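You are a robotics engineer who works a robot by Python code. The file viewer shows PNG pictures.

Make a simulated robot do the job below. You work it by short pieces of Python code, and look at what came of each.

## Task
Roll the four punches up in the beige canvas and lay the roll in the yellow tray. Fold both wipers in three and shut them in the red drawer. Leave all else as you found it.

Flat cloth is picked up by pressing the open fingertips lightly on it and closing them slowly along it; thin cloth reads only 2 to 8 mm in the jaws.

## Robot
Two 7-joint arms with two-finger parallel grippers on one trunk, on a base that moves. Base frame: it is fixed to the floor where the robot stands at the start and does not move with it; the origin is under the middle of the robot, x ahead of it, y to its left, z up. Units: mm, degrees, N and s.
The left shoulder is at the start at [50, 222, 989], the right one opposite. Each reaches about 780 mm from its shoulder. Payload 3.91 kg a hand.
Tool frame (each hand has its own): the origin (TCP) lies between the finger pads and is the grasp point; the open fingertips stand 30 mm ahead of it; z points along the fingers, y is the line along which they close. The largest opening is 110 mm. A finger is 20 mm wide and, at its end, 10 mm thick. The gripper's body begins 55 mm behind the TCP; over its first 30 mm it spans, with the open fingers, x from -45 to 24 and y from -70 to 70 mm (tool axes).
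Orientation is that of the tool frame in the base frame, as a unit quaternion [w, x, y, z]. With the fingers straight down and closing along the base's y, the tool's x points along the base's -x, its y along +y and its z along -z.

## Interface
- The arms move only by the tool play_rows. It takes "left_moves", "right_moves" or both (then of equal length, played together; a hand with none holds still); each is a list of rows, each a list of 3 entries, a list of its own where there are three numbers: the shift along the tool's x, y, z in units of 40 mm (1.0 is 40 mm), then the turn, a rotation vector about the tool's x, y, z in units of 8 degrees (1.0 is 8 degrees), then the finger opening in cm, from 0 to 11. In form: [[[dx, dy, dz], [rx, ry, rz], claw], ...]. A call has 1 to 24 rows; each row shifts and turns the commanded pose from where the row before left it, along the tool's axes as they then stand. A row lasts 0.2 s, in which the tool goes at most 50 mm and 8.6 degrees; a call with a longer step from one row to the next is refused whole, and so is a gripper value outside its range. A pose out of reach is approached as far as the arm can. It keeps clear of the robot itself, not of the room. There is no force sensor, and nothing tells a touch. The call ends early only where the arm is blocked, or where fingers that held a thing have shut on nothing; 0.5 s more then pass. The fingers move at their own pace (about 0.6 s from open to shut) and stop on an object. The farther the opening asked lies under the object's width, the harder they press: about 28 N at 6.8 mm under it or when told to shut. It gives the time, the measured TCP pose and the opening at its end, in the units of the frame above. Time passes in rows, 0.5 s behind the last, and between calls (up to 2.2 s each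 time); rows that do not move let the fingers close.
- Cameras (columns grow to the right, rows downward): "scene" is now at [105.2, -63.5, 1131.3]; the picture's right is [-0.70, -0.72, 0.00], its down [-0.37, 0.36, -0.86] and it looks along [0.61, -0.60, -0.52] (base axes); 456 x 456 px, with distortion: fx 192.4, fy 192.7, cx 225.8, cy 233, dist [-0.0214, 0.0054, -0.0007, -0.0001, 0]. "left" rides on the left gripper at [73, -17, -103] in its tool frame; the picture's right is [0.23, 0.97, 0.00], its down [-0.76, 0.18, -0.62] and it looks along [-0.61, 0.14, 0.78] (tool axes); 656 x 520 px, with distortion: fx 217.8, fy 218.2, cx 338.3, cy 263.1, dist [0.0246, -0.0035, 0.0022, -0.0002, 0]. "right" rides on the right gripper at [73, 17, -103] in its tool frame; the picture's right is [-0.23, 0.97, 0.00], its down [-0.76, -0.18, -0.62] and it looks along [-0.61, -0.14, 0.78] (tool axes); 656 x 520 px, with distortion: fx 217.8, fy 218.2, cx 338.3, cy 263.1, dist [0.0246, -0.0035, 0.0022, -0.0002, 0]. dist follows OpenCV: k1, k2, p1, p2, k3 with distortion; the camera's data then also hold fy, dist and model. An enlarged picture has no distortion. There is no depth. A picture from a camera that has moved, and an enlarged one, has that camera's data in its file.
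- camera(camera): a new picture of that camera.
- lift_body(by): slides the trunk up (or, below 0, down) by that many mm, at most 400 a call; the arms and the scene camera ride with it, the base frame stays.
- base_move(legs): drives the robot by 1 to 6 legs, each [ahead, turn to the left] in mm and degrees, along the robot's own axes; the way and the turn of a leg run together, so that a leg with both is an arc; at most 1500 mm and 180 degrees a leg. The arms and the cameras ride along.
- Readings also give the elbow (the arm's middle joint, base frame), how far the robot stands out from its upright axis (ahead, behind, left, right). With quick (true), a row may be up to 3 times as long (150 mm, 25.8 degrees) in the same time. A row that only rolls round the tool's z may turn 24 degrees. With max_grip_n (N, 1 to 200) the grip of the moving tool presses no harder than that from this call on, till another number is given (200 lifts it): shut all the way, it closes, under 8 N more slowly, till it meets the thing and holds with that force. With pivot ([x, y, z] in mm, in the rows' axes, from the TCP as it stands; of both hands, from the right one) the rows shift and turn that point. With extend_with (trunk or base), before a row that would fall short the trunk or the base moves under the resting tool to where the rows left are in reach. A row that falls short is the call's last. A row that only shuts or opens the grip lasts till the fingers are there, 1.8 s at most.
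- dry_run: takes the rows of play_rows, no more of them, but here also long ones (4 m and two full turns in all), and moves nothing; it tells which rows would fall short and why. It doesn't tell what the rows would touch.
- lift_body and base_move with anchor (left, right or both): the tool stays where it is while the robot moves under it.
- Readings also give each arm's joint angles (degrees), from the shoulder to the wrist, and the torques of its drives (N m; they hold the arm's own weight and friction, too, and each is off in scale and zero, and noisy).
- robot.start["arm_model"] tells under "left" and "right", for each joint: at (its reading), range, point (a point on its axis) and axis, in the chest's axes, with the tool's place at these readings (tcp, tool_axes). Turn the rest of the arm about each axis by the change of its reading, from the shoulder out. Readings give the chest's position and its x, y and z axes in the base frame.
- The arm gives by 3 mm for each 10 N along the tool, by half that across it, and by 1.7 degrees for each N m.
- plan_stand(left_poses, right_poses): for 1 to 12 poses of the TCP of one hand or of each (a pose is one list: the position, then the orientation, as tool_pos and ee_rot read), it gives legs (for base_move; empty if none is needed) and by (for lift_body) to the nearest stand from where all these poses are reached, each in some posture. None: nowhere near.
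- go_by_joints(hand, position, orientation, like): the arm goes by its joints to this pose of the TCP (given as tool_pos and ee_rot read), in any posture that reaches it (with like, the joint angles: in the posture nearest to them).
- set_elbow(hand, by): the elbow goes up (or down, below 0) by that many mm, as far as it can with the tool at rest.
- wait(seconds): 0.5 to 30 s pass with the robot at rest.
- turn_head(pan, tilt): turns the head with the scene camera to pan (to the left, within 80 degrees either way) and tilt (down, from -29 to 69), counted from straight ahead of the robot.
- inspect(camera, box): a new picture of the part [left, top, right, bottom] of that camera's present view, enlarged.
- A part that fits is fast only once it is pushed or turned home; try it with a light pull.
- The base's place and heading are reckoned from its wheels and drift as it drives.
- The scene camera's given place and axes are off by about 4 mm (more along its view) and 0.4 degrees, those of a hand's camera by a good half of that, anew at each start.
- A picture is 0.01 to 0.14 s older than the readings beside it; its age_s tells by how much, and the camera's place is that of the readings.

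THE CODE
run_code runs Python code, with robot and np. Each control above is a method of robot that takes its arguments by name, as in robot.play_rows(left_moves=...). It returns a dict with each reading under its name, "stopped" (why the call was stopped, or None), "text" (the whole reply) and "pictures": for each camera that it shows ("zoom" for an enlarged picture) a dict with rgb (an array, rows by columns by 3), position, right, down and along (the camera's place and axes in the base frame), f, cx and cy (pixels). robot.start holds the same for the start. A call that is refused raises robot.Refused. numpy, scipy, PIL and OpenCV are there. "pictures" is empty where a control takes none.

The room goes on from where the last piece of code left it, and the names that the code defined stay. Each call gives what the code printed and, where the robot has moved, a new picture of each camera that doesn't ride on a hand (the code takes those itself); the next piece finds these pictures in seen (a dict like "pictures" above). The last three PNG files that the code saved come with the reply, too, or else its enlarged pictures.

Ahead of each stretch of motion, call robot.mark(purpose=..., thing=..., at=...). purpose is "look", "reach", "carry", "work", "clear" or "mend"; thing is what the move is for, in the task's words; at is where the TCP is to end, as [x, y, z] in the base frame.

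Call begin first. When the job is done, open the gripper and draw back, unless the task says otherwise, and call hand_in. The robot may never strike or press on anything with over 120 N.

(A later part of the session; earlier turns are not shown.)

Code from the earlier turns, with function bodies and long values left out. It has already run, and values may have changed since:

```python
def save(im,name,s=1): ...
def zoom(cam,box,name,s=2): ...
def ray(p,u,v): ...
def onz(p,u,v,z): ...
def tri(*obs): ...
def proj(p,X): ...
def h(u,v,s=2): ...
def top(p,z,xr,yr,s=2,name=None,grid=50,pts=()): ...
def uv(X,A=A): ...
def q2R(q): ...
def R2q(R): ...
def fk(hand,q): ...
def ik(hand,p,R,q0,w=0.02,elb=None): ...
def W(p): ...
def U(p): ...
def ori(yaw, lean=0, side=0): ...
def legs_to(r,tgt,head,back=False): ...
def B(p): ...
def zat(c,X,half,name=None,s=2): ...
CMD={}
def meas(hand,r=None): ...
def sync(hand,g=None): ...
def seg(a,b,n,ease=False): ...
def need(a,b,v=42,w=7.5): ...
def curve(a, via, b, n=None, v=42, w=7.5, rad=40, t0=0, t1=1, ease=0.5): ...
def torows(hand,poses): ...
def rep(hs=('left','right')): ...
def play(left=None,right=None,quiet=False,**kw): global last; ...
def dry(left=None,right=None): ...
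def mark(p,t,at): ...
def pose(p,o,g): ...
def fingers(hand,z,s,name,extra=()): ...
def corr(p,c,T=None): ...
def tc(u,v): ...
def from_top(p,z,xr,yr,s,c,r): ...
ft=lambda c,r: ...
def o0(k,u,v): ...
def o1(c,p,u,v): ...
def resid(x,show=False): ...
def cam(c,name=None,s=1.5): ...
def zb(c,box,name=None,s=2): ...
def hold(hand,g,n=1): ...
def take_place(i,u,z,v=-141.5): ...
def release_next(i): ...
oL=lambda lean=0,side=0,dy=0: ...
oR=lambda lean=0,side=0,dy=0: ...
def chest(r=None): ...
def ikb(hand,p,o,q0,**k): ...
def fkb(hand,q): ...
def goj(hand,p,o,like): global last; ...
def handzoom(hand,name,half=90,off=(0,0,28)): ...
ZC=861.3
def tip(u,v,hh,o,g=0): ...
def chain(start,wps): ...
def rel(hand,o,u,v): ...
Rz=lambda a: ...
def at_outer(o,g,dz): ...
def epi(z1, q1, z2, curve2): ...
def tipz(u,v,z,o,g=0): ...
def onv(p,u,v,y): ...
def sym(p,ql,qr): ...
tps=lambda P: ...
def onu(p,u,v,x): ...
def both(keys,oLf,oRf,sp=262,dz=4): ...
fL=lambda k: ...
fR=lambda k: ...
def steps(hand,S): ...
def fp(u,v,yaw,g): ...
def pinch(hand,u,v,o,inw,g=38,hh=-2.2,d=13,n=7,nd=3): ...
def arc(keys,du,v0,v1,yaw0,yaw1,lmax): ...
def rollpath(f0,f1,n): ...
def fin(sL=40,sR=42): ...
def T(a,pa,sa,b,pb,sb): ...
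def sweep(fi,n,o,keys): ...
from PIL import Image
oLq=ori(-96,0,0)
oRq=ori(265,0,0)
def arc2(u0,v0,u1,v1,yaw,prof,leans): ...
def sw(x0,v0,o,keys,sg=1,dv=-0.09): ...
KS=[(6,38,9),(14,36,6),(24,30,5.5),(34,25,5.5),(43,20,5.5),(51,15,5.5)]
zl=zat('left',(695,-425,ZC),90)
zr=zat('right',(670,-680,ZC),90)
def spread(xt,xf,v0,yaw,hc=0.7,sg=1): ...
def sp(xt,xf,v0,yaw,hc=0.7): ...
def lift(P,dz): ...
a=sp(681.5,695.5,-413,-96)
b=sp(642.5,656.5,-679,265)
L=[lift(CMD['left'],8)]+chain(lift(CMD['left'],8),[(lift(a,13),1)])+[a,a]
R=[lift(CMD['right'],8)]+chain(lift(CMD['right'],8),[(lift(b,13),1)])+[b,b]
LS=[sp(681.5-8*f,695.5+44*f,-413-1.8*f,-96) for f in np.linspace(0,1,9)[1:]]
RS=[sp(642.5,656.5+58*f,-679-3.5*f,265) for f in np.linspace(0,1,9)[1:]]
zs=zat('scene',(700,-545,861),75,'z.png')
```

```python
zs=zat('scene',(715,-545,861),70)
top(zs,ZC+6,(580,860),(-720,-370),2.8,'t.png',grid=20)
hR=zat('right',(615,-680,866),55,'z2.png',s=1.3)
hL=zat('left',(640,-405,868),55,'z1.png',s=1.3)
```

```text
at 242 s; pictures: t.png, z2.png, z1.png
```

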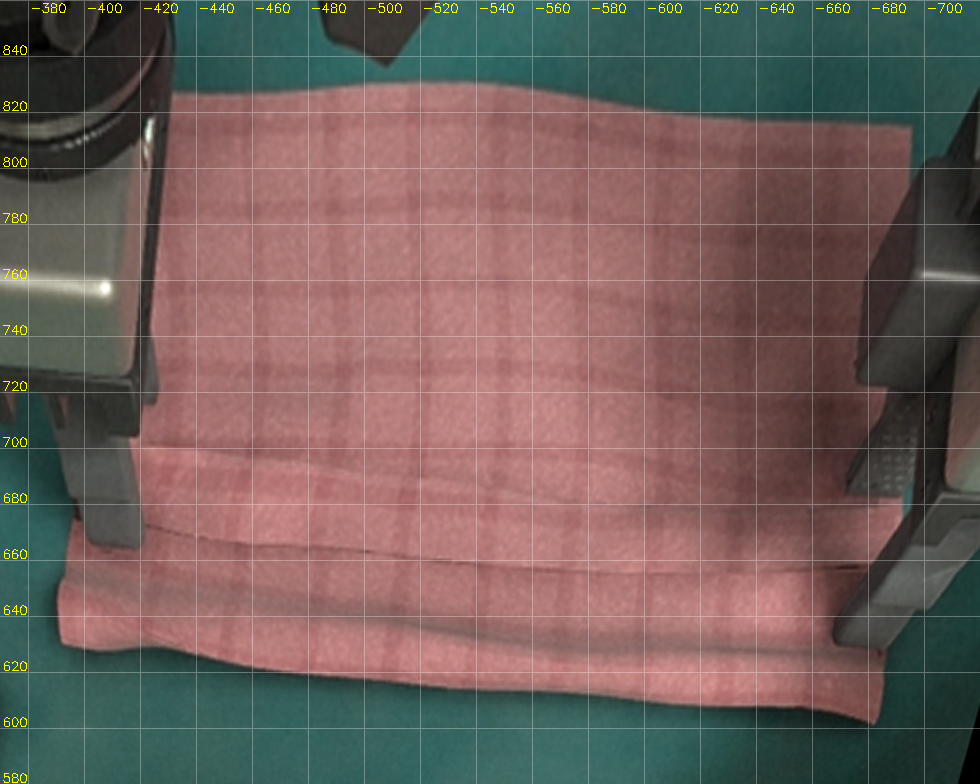

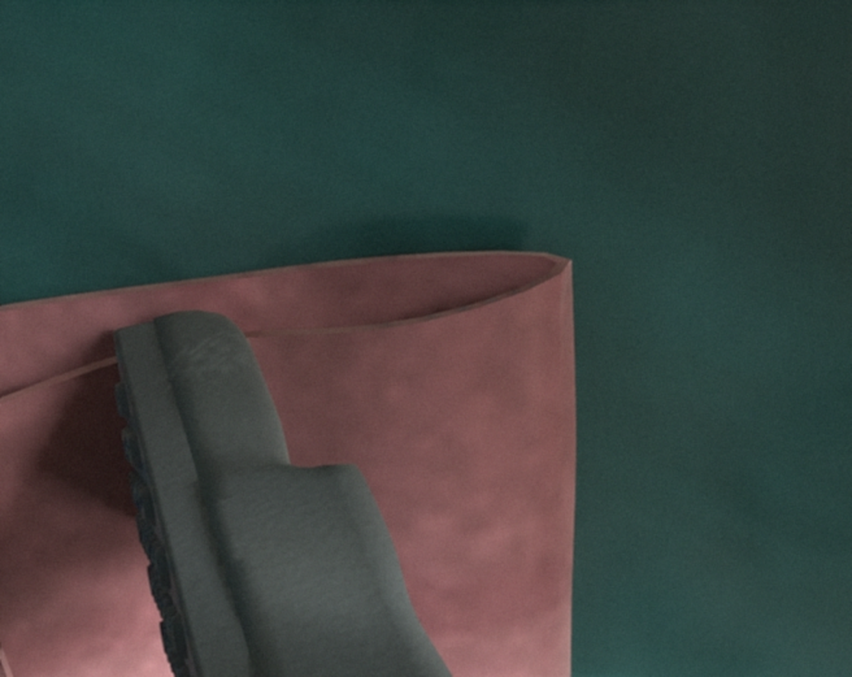

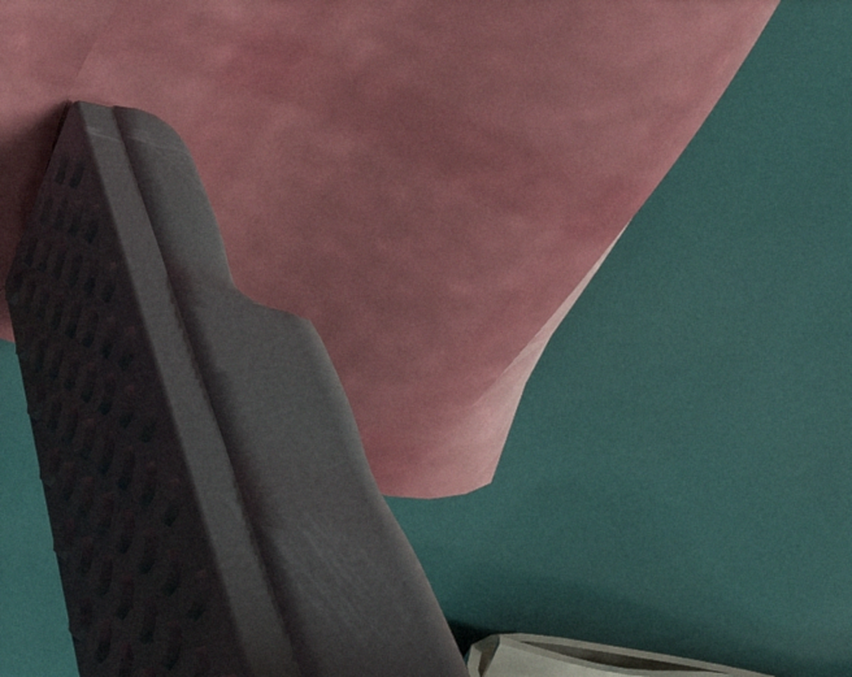

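```python
L=chain(CMD['left'],[(tip(690,-413,24,oLq,40),1),(tip(652,-409,27,oLq,40),1),(tip(641,-408,18,oLq,40),1),(tip(640,-408,3,oLq,40),2)])
R=chain(CMD['right'],[(tip(658,-679,22,oRq,42),1),(tip(626,-672,25,oRq,40),1),(tip(617,-670,17,oRq,40),1),(tip(616,-669.5,2.5,oRq,40),2)])
print(steps('left',L),steps('right',R))
mark('reach','pink wiper',(628,-539,894))
play(left=L,right=R)
handzoom('left','z1.png',80); handzoom('right','z2.png',80)
```

```text
[(24.3, 1.3), (38.3, 0.0), (14.2, 0.0), (7.5, 0.0), (7.5, 0.0)] [(22.0, 1.2), (32.9, 0.0), (12.2, 0.0), (7.3, 0.0), (7.3, 0.0)]
left at [ 640.2 -407.5  893.3] err [ 0.2  0.5 -1. ] [-0.2 -0.2  0.4] w 40.3 q [102.3, 18.5, -125.6, 102.4, -84.3, 56.8, -17.8] tq [11.23, 0.26, 4.91, -0.57, 0.04, -0.05, 0.02] elb [ 568. -174. 1239.]
right at [ 615.6 -669.6  894.3] err [-0.4 -0.1  0.5] [ 0.  -0.2  0.1] w 39.8 q [90.6, 50.0, -112.1, 116.8, 79.9, -70.5, -16.0] tq [10.65, -0.68, 4.94, 0.57, -0.01, 0.07, -0.05] elb [ 500. -915. 1183.]
t 243.2 chest [ 239.2 -479.8 1188.9] stopped None
at 243 s; pictures: scene, z1.png, z2.png
```

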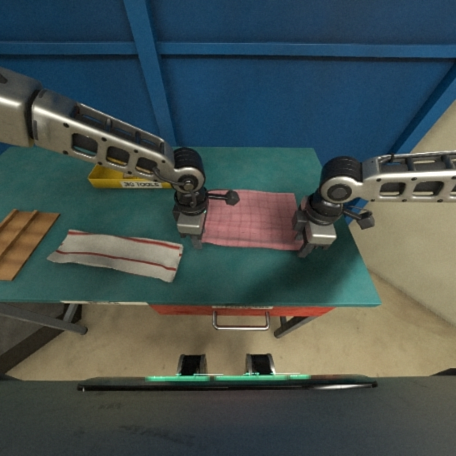

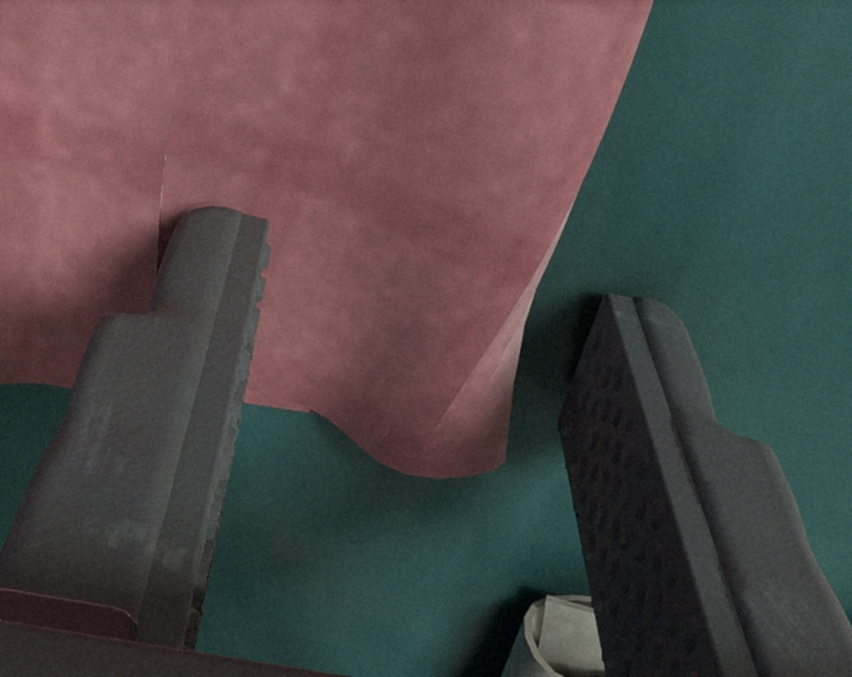

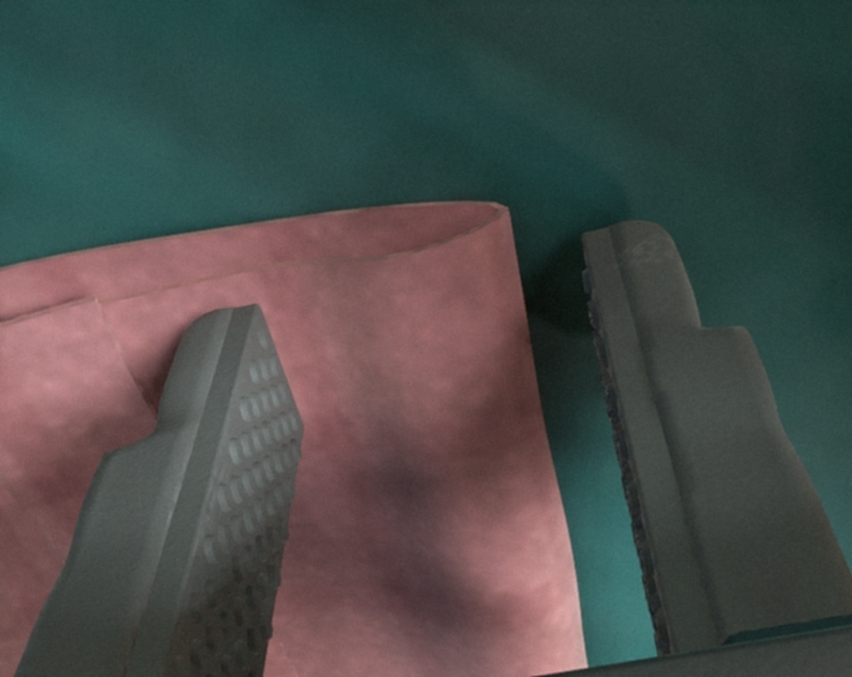

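```python
G=[40,33,26,19,12,6,0,0]
L=[tip(640,-408,2.0,oLq,g) for g in G]; R=[tip(616,-669.5,0.5,oRq,g) for g in G]
L=[lift(p,0.01*i) for i,p in enumerate(L)]
for i,(p,q) in enumerate(zip(L,R)):
    p[0]=np.array(p[0])+[0.15*i,0,0]; q[0]=np.array(q[0])+[0.15*i,0,0]
play(left=L,right=R)
handzoom('left','z1.png',80); handzoom('right','z2.png',80)
zs=zat('scene',(700,-545,861),75,'z.png')
```

```text
left at [ 640.5 -407.6  893.3] err [-0.5  0.4 -0.1] [-0.2 -0.2  0.3] w 2.9 q [102.2, 18.5, -125.5, 102.3, -84.3, 56.8, -18.0] tq [10.3, 0.83, 3.93, -0.16, 0.08, 0.04, -0.01] elb [ 568. -174. 1238.]
right at [ 616.9 -669.1  892.9] err [-0.2  0.4  1.1] [0.  0.  0.2] w 10.4 q [90.3, 49.7, -112.0, 116.2, 80.2, -70.5, -16.4] tq [10.59, -0.6, 4.58, 0.59, 0.01, -0.04, -0.02] elb [ 501. -914. 1182.]
t 250.6 chest [ 239.  -479.7 1188.9] stopped None
at 251 s; pictures: scene, z1.png, z2.png, z.png
```

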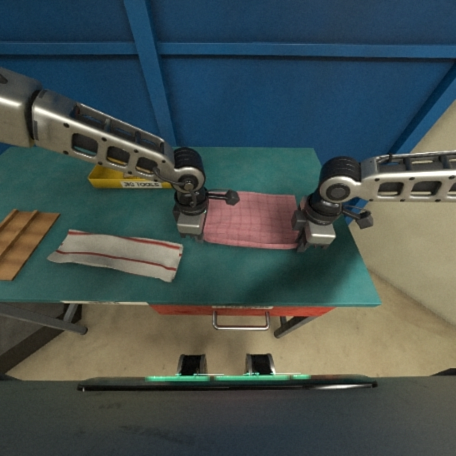

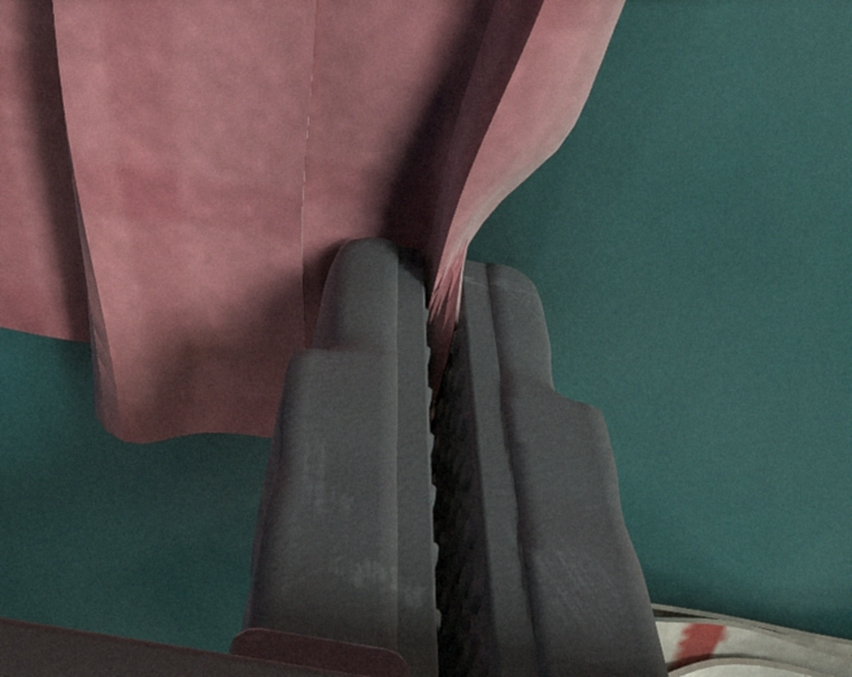

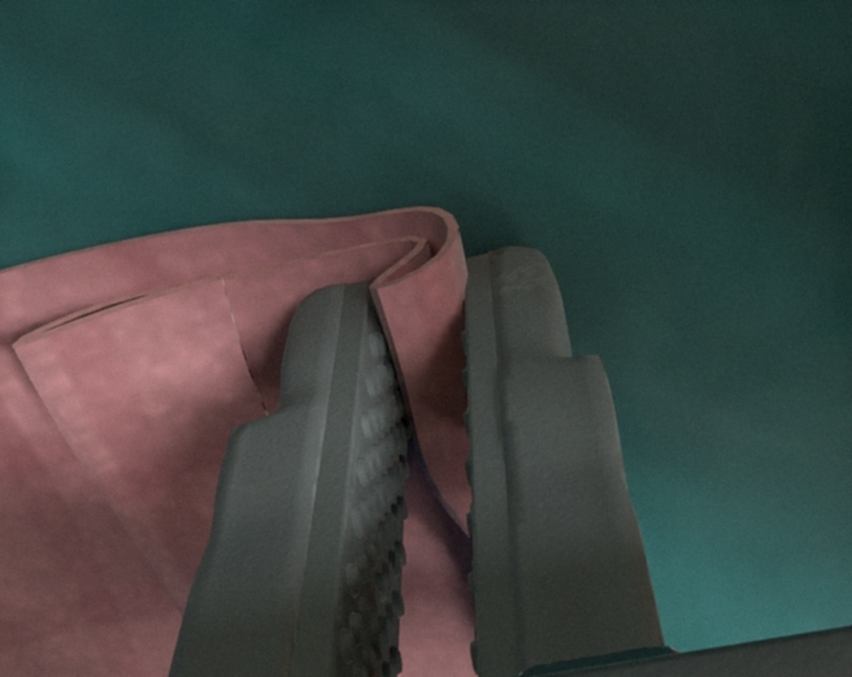

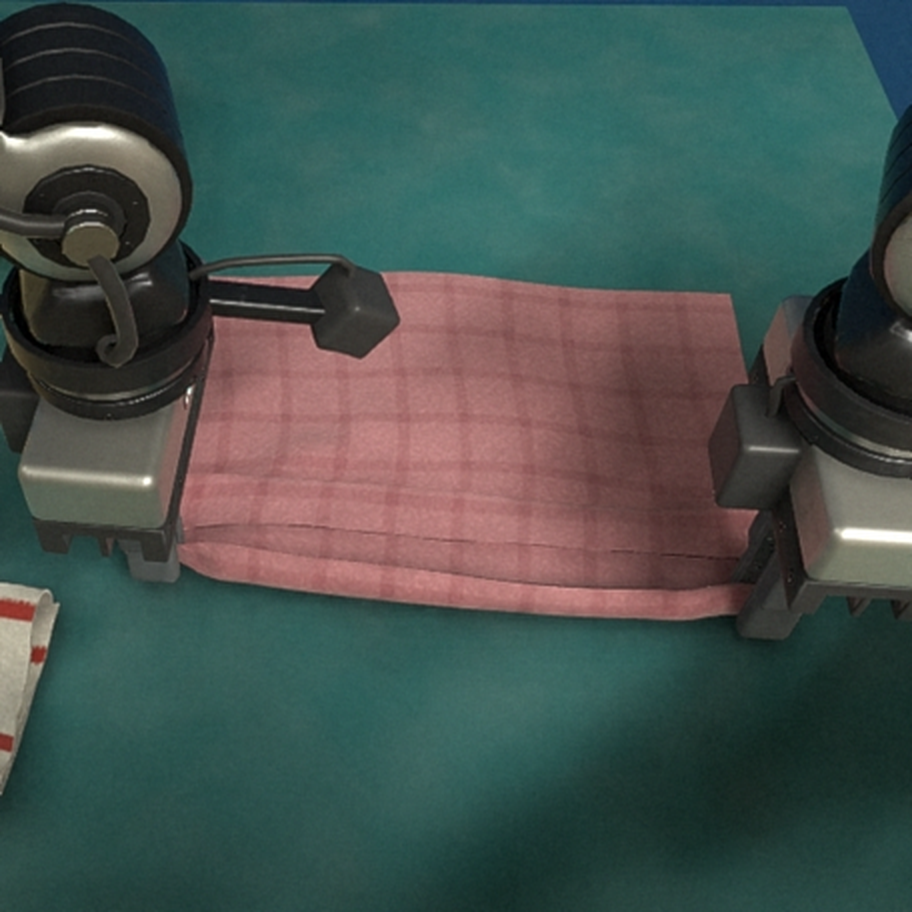

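```python
L=chain(CMD['left'],[(tip(640,-408,14,oLq),1),(tip(638,-407.5,60,oLq),2)])
R=chain(CMD['right'],[(tip(617,-669.5,14,oRq),1),(tip(617,-669.5,60,oRq),2)])
mark('work','pink wiper',(628,-539,951))
play(left=L,right=R)
handzoom('left','z1.png',150); handzoom('right','z2.png',150)
zs=zat('scene',(680,-545,890),75,'z.png')
```

```text
left at [ 637.8 -407.7  951.3] err [-0.2 -0.2  0. ] [-0.2 -0.2  0.3] w 2.9 q [108.6, 21.4, -121.1, 106.0, -78.6, 62.6, -19.3] tq [10.65, 0.12, 4.86, -0.96, 0.09, 0.12, -0.03] elb [ 557. -161. 1269.]
right at [ 616.9 -669.6  952.2] err [-0.1 -0.1  0.9] [-0.2 -0.   0.2] w 10.4 q [96.5, 52.0, -107.2, 119.4, 87.5, -77.6, -17.4] tq [10.68, -1.13, 4.95, -0.12, 0.07, -0.07, -0.08] elb [ 492. -922. 1205.]
t 251.7 chest [ 239.2 -479.7 1188.9] stopped None
at 252 s; pictures: scene, z1.png, z2.png, z.png
```

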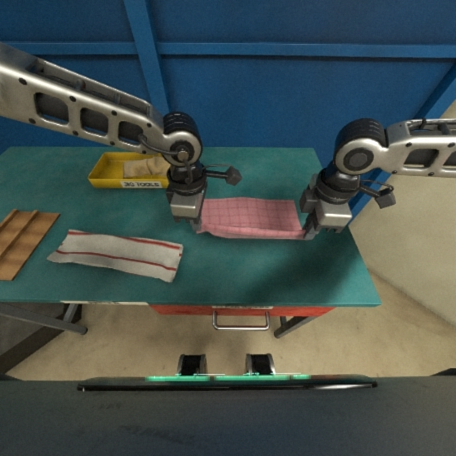

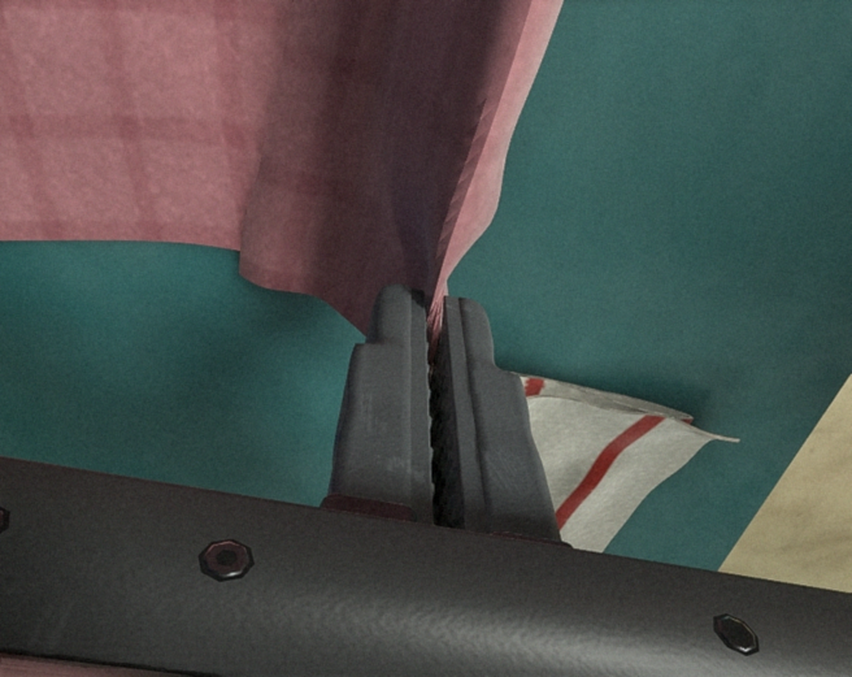

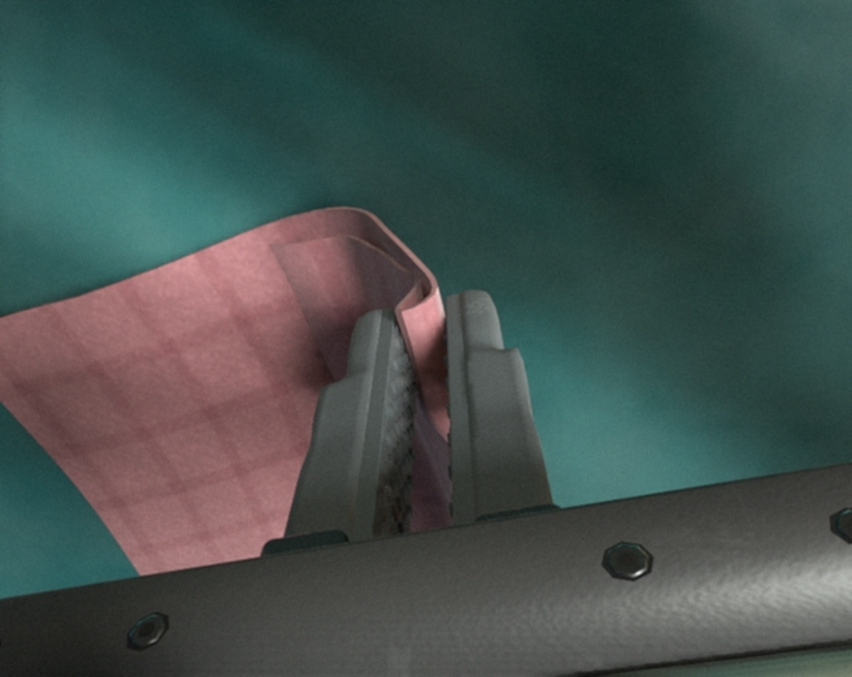

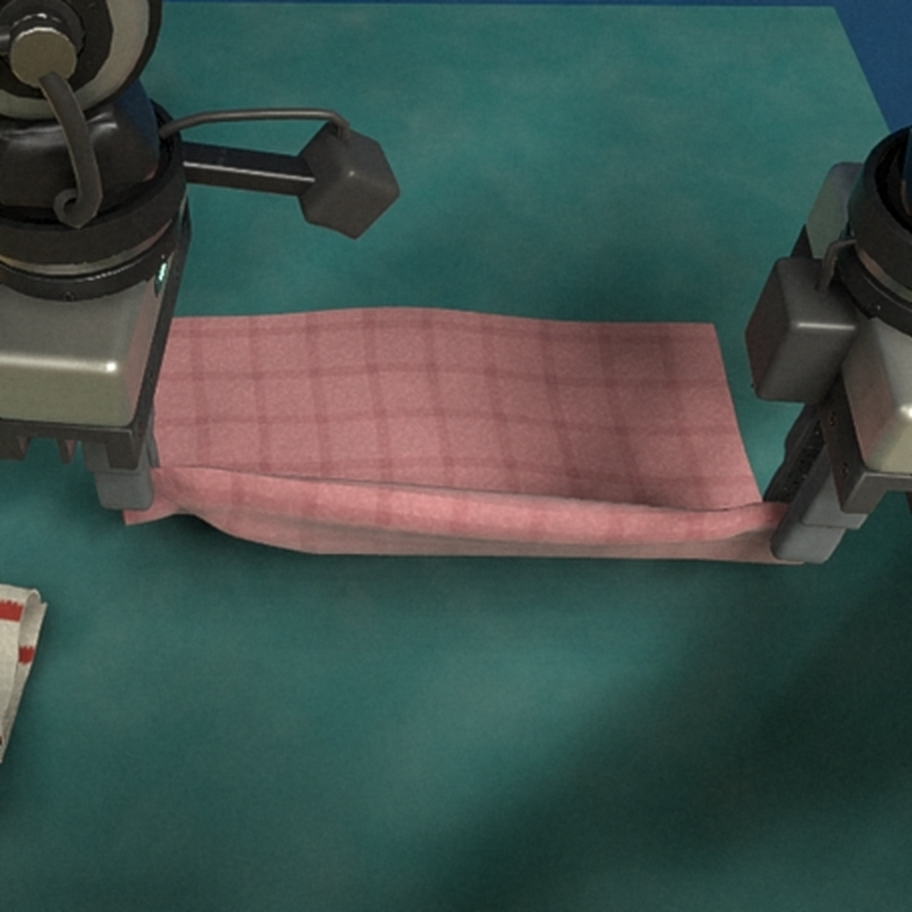

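```python
L=chain(CMD['left'],[(tip(632,-407,128,oLq),2),(tip(655,-409,132,oLq),1)])
R=chain(CMD['right'],[(tip(614,-669,128,oRq),2),(tip(637,-671,132,oRq),1)])
mark('work','pink wiper',(646,-540,1023))
play(left=L,right=R)
handzoom('left','z1.png',190); handzoom('right','z2.png',190)
zs=zat('scene',(680,-545,930),85,'z.png')
```

```text
left at [ 654.8 -408.8 1022.9] err [-0.2  0.2 -0.4] [-0.1 -0.1  0.2] w 2.9 q [114.7, 22.7, -115.4, 102.2, -70.0, 71.2, -25.4] tq [11.21, 1.13, 4.86, -1.08, -0.05, 0.03, 0.02] elb [ 544. -156. 1299.]
right at [ 637.  -671.3 1024.4] err [-0.  -0.3  1.1] [-0.   0.2  0.3] w 10.4 q [105.0, 51.2, -103.0, 115.2, 98.1, -85.0, -22.0] tq [11.09, -0.86, 5.37, -0.66, -0.11, 0.03, 0.0] elb [ 490. -918. 1237.]
t 253.0 chest [ 239.1 -479.8 1188.9] stopped None
at 255 s; pictures: scene, z1.png, z2.png, z.png
```

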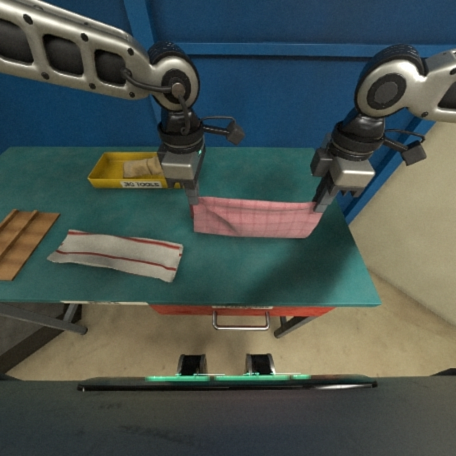

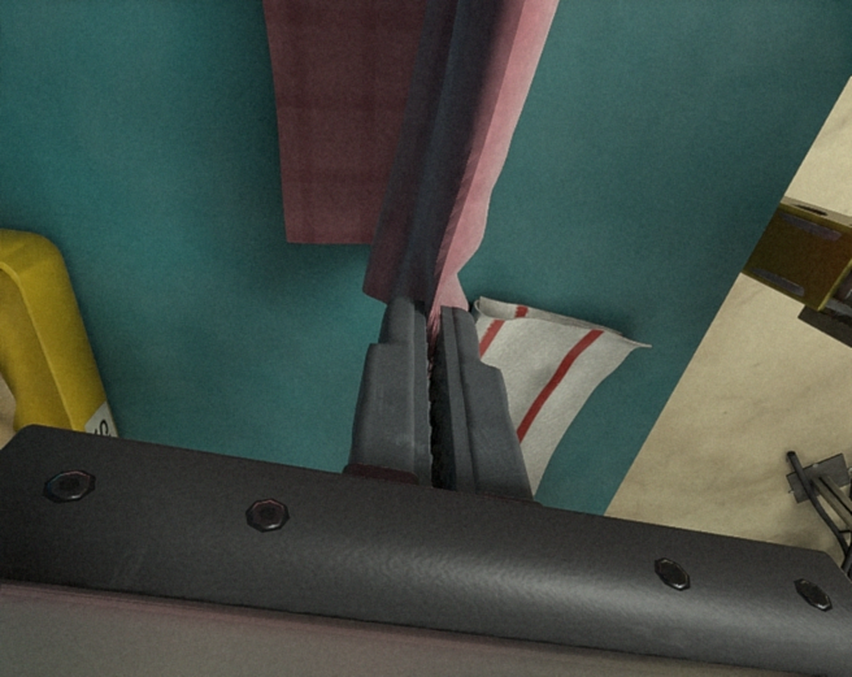

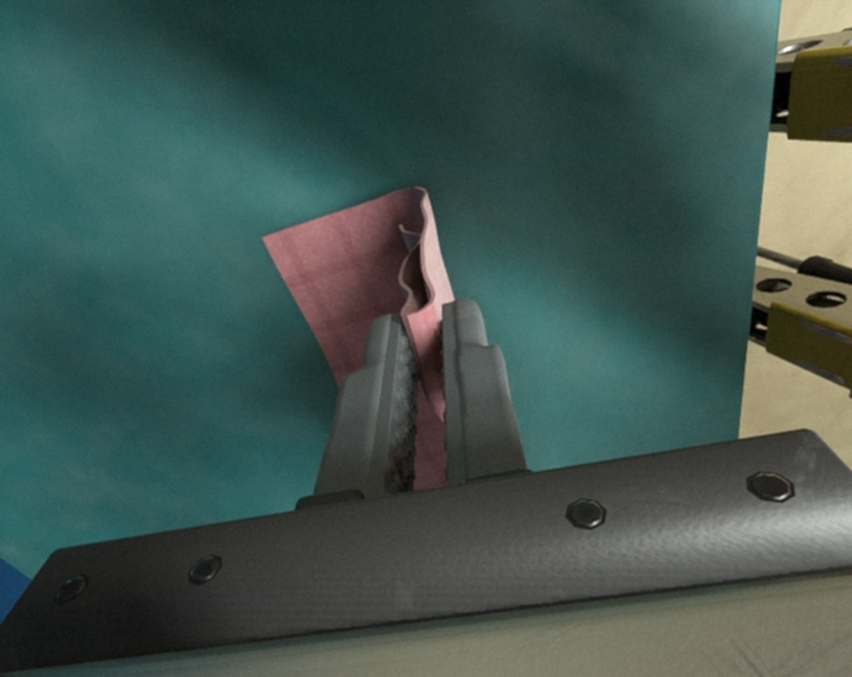

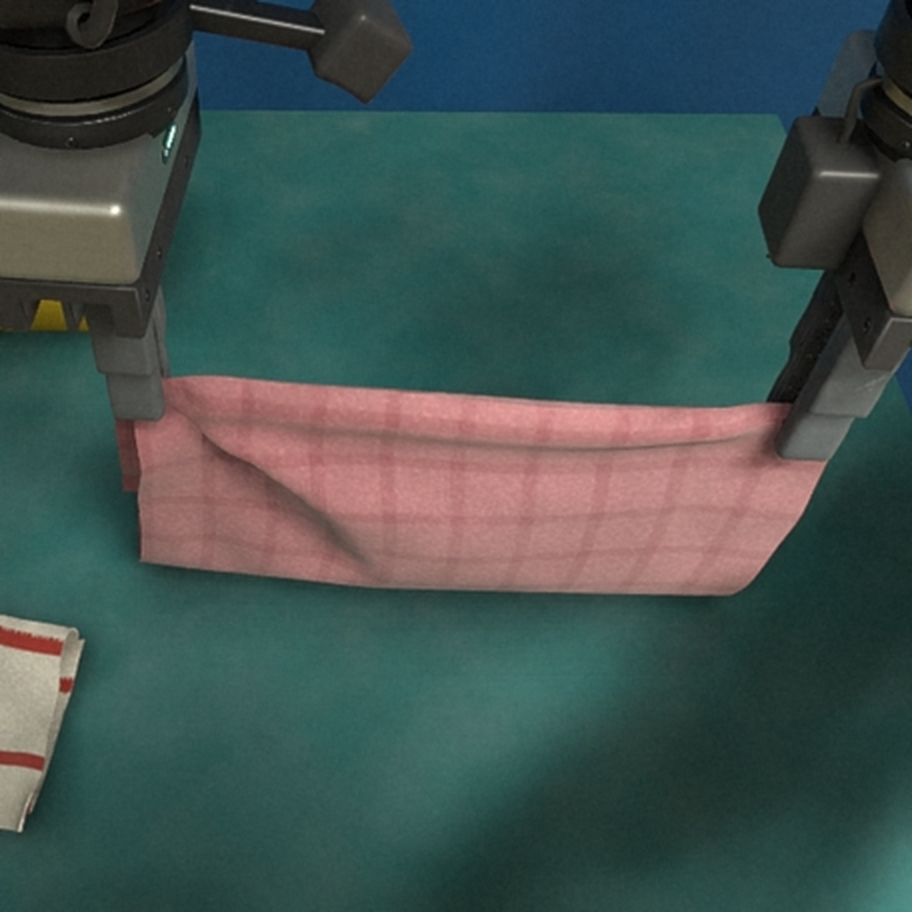

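```python
hR=zat('right',(645,-682,925),45,'z2.png',s=1.5)
hL=zat('left',(670,-420,915),70,'z1.png',s=1.5)
pr=cam('right'); pl=cam('left')
print(pr['position'],pl['position'])
top(pl,ZC,(620,800),(-520,-360),4,'t.png',grid=20);
```

```text
[ 612.61996193 -740.57890038 1128.01919711] [ 667.22918448 -479.15961446 1123.24173728]
at 255 s; pictures: z2.png, z1.png, t.png
```

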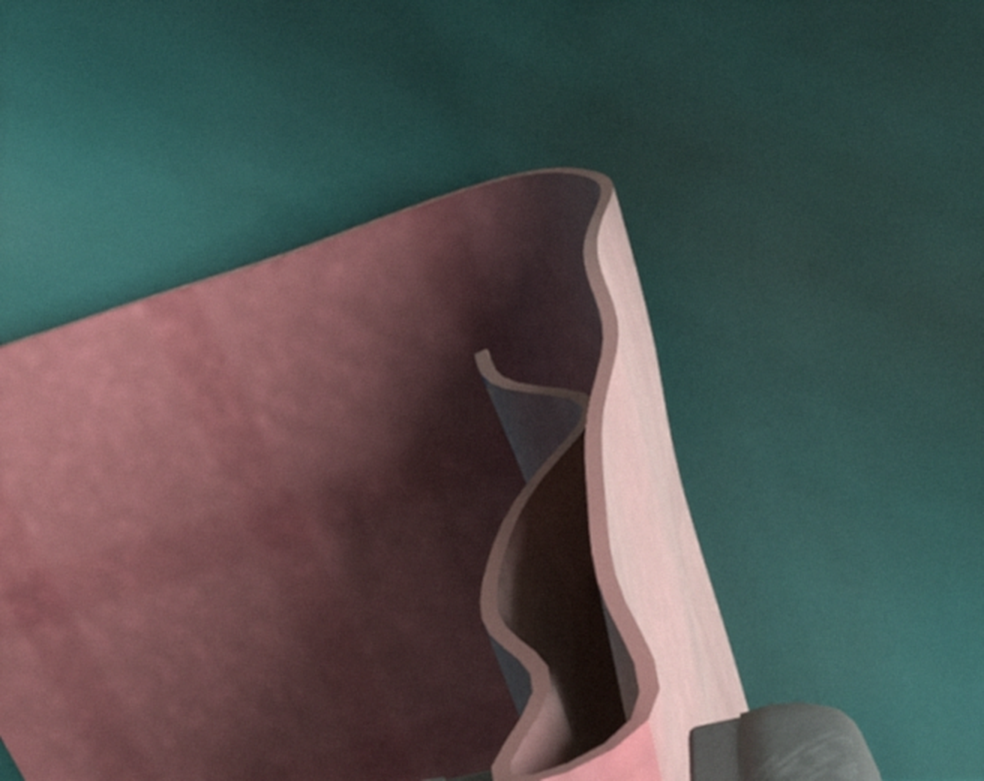

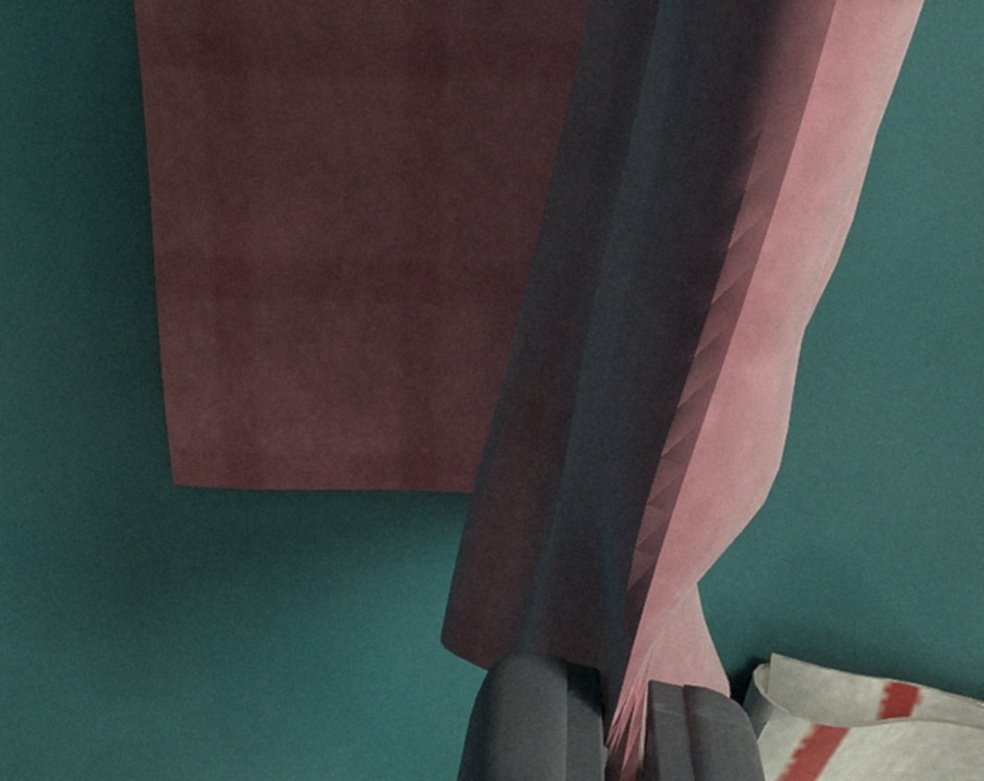

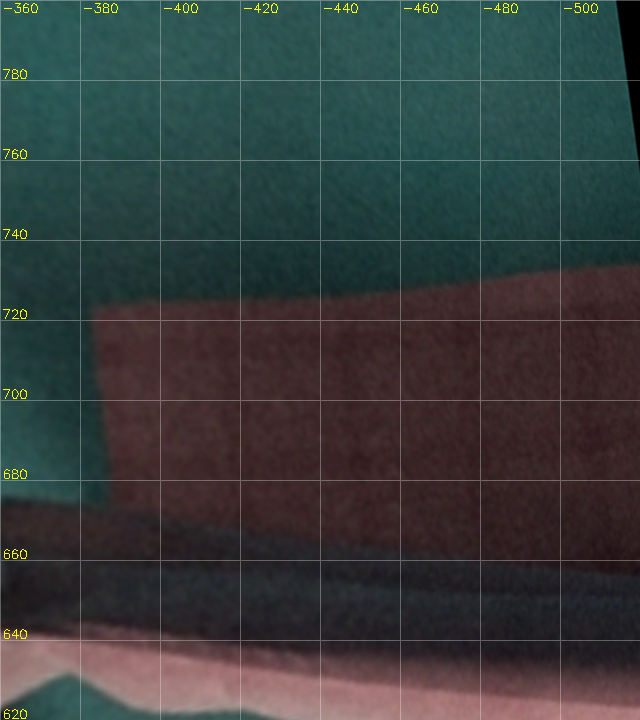

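```python
print(np.round(onz(zat('right',(700,-670,ZC),60),328,260,ZC)))
pr=cam('right'); top(pr,ZC,(620,800),(-720,-600),4,'t2.png',grid=20)
L=chain(CMD['left'],[(tip(622,-405,102,oLq),2),(tip(592,-402,70,oLq),2)])
R=chain(CMD['right'],[(tip(604,-667,102,oRq),2),(tip(575,-664,70,oRq),2)])
mark('work','pink wiper',(584,-533,961))
play(left=L,right=R)
handzoom('left','z1.png',190); handzoom('right','z2.png',190)
```

```text
[ 699. -670.  861.]
left at [ 592.2 -401.9  960.5] err [ 0.2  0.1 -0.8] [-0.2 -0.2  0.3] w 2.9 q [112.3, 23.7, -121.9, 117.1, -80.6, 61.2, -11.1] tq [9.76, 0.87, 4.99, -1.1, 0.14, 0.19, -0.01] elb [ 548. -150. 1285.]
right at [ 574.3 -664.1  961.8] err [-0.7 -0.1  0.5] [0.  0.  0.2] w 10.4 q [98.3, 54.7, -107.7, 129.2, 86.8, -78.6, -10.4] tq [10.09, -0.37, 4.7, -0.33, 0.11, -0.13, -0.06] elb [ 481. -931. 1210.]
t 255.9 chest [ 239.2 -479.8 1189. ] stopped None
at 256 s; pictures: scene, t2.png, z1.png, z2.png
```

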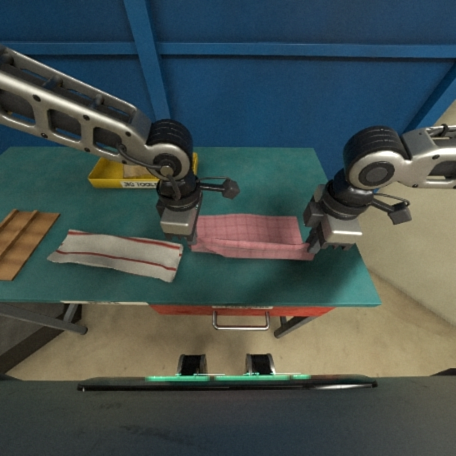

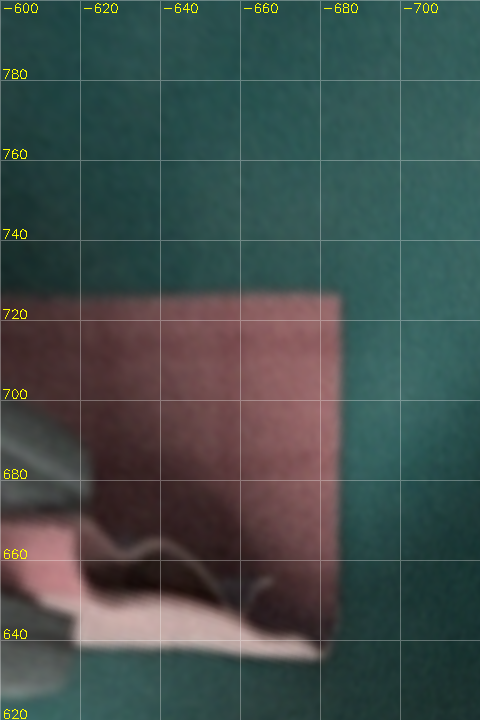

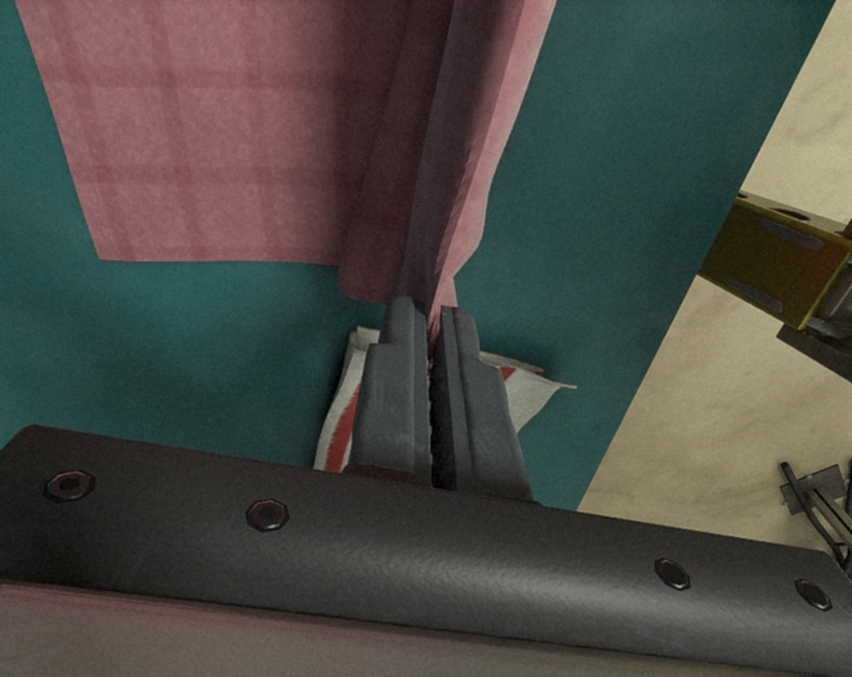

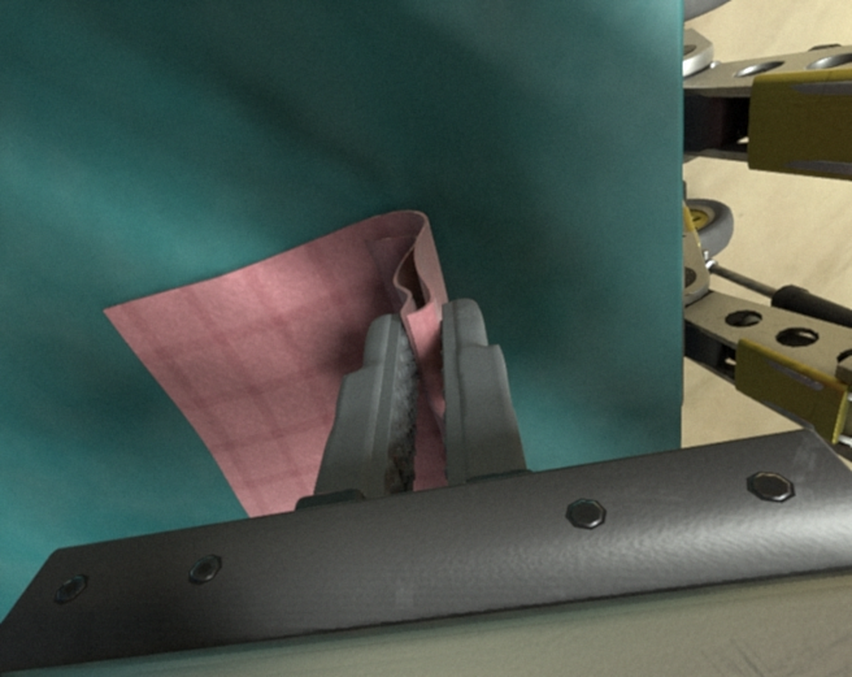

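```python
hR=zat('right',(592,-676,880),45,'z2.png',s=1.5)
hL=zat('left',(615,-410,875),60,'z1.png',s=1.5)
pr=cam('right'); pl=cam('left')
a=top(pl,ZC+2,(560,760),(-520,-360),3.5,None,grid=20); b=top(pr,ZC+2,(560,760),(-720,-600),3.5,None,grid=20)
Image.fromarray(np.hstack([a,b])).save('t.png')
```

```text
at 256 s; pictures: z2.png, z1.png, t.png
```

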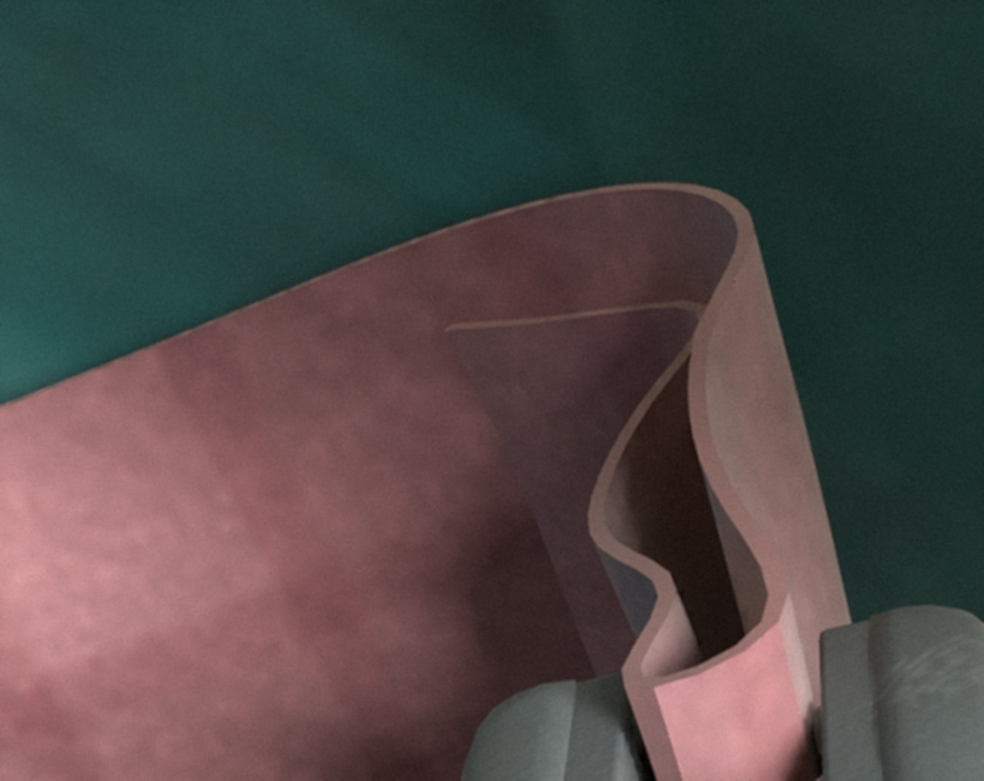

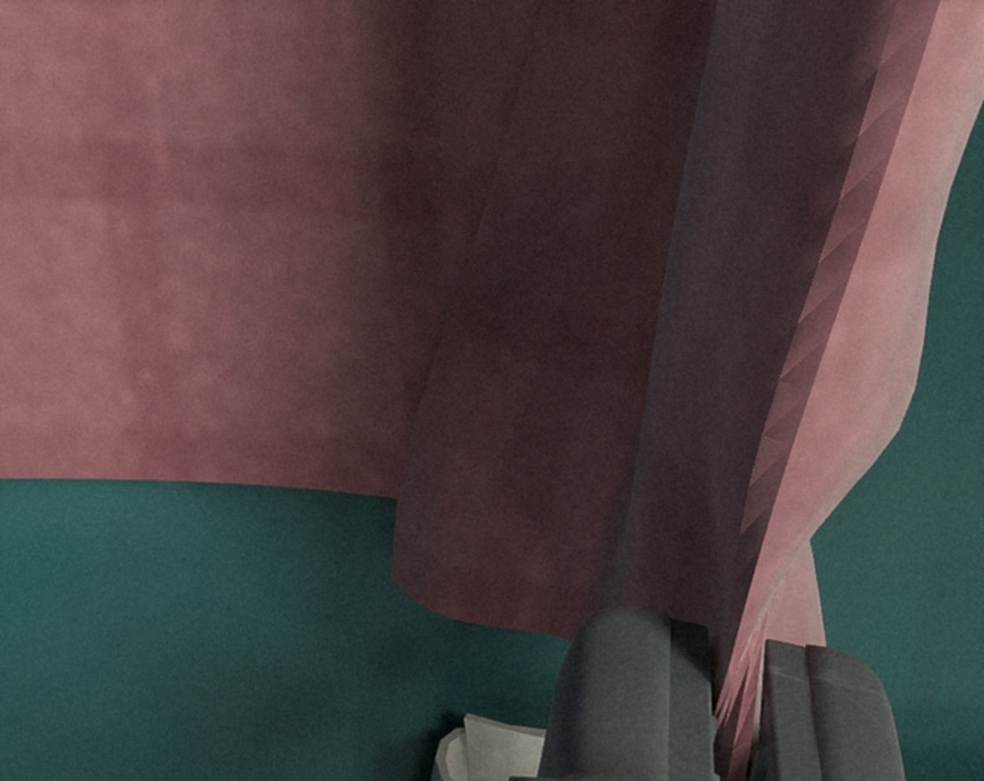

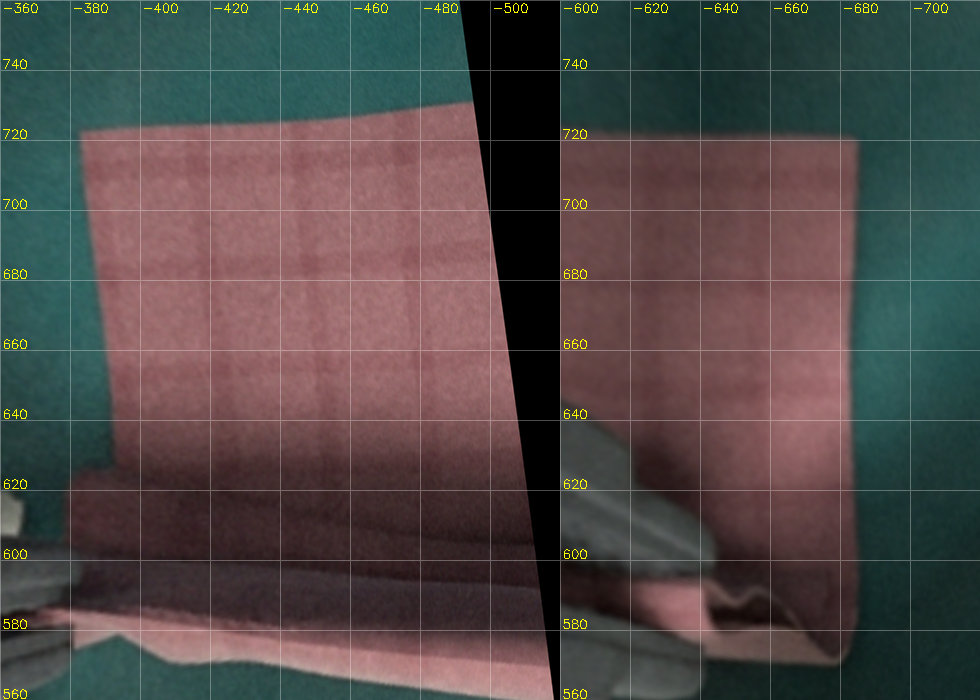

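```python
L=chain(CMD['left'],[(tip(622,-402,76,ori(-94,-6,0)),1),(tip(660,-402,64,ori(-92,-14,0)),2),(tip(692,-401,42,ori(-91,-22,0)),2),(tip(711,-401,19,ori(-90,-28,0)),2)])
R=chain(CMD['right'],[(tip(610,-664.5,80,ori(267,-6,0)),1),(tip(650,-665,67,ori(268,-14,0)),2),(tip(684,-665,44,ori(269,-22,0)),2),(tip(705,-665.5,19,ori(270,-28,0)),2)])
print(steps('left',L),steps('right',R)); dry(left=L,right=R)
mark('work','pink wiper',(722,-533,907))
play(left=L,right=R)
zs=zat('scene',(680,-535,868),65,'z.png')
top(zs,ZC+6,(580,780),(-720,-350),2.7,'t.png',grid=20)
handzoom('right','z2.png',150)
```

```text
[(33.6, 6.3), (22.0, 4.1), (22.0, 4.1), (21.4, 4.0), (21.4, 4.0), (16.3, 3.0), (16.3, 3.0)] [(39.4, 6.3), (23.1, 4.0), (23.1, 4.0), (22.5, 4.0), (22.5, 4.0), (17.8, 3.0), (17.8, 3.0)]
7 rows: every row is in reach
left at [ 725.4 -401.   906.6] err [ 0.3 -0.  -0.2] [-0.2 -0.2  0.1] w 2.9 q [87.4, 3.5, -116.3, 43.3, -55.5, 93.0, -55.9] tq [13.73, -0.21, 3.59, -1.33, 0.34, 0.53, -0.03] elb [ 584. -253. 1166.]
right at [ 718.9 -665.2  907.7] err [-0.2  0.3  0.9] [ 0.2  0.1 -0.1] w 10.2 q [85.0, 24.7, -105.4, 58.5, 111.0, -96.2, -57.1] tq [16.47, 0.56, 4.25, -0.34, 0.05, -0.34, 0.03] elb [ 570. -805. 1159.]
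t 258.1 chest [ 238.8 -479.7 1188.5] stopped None
at 258 s; pictures: scene, z.png, t.png, z2.png
```

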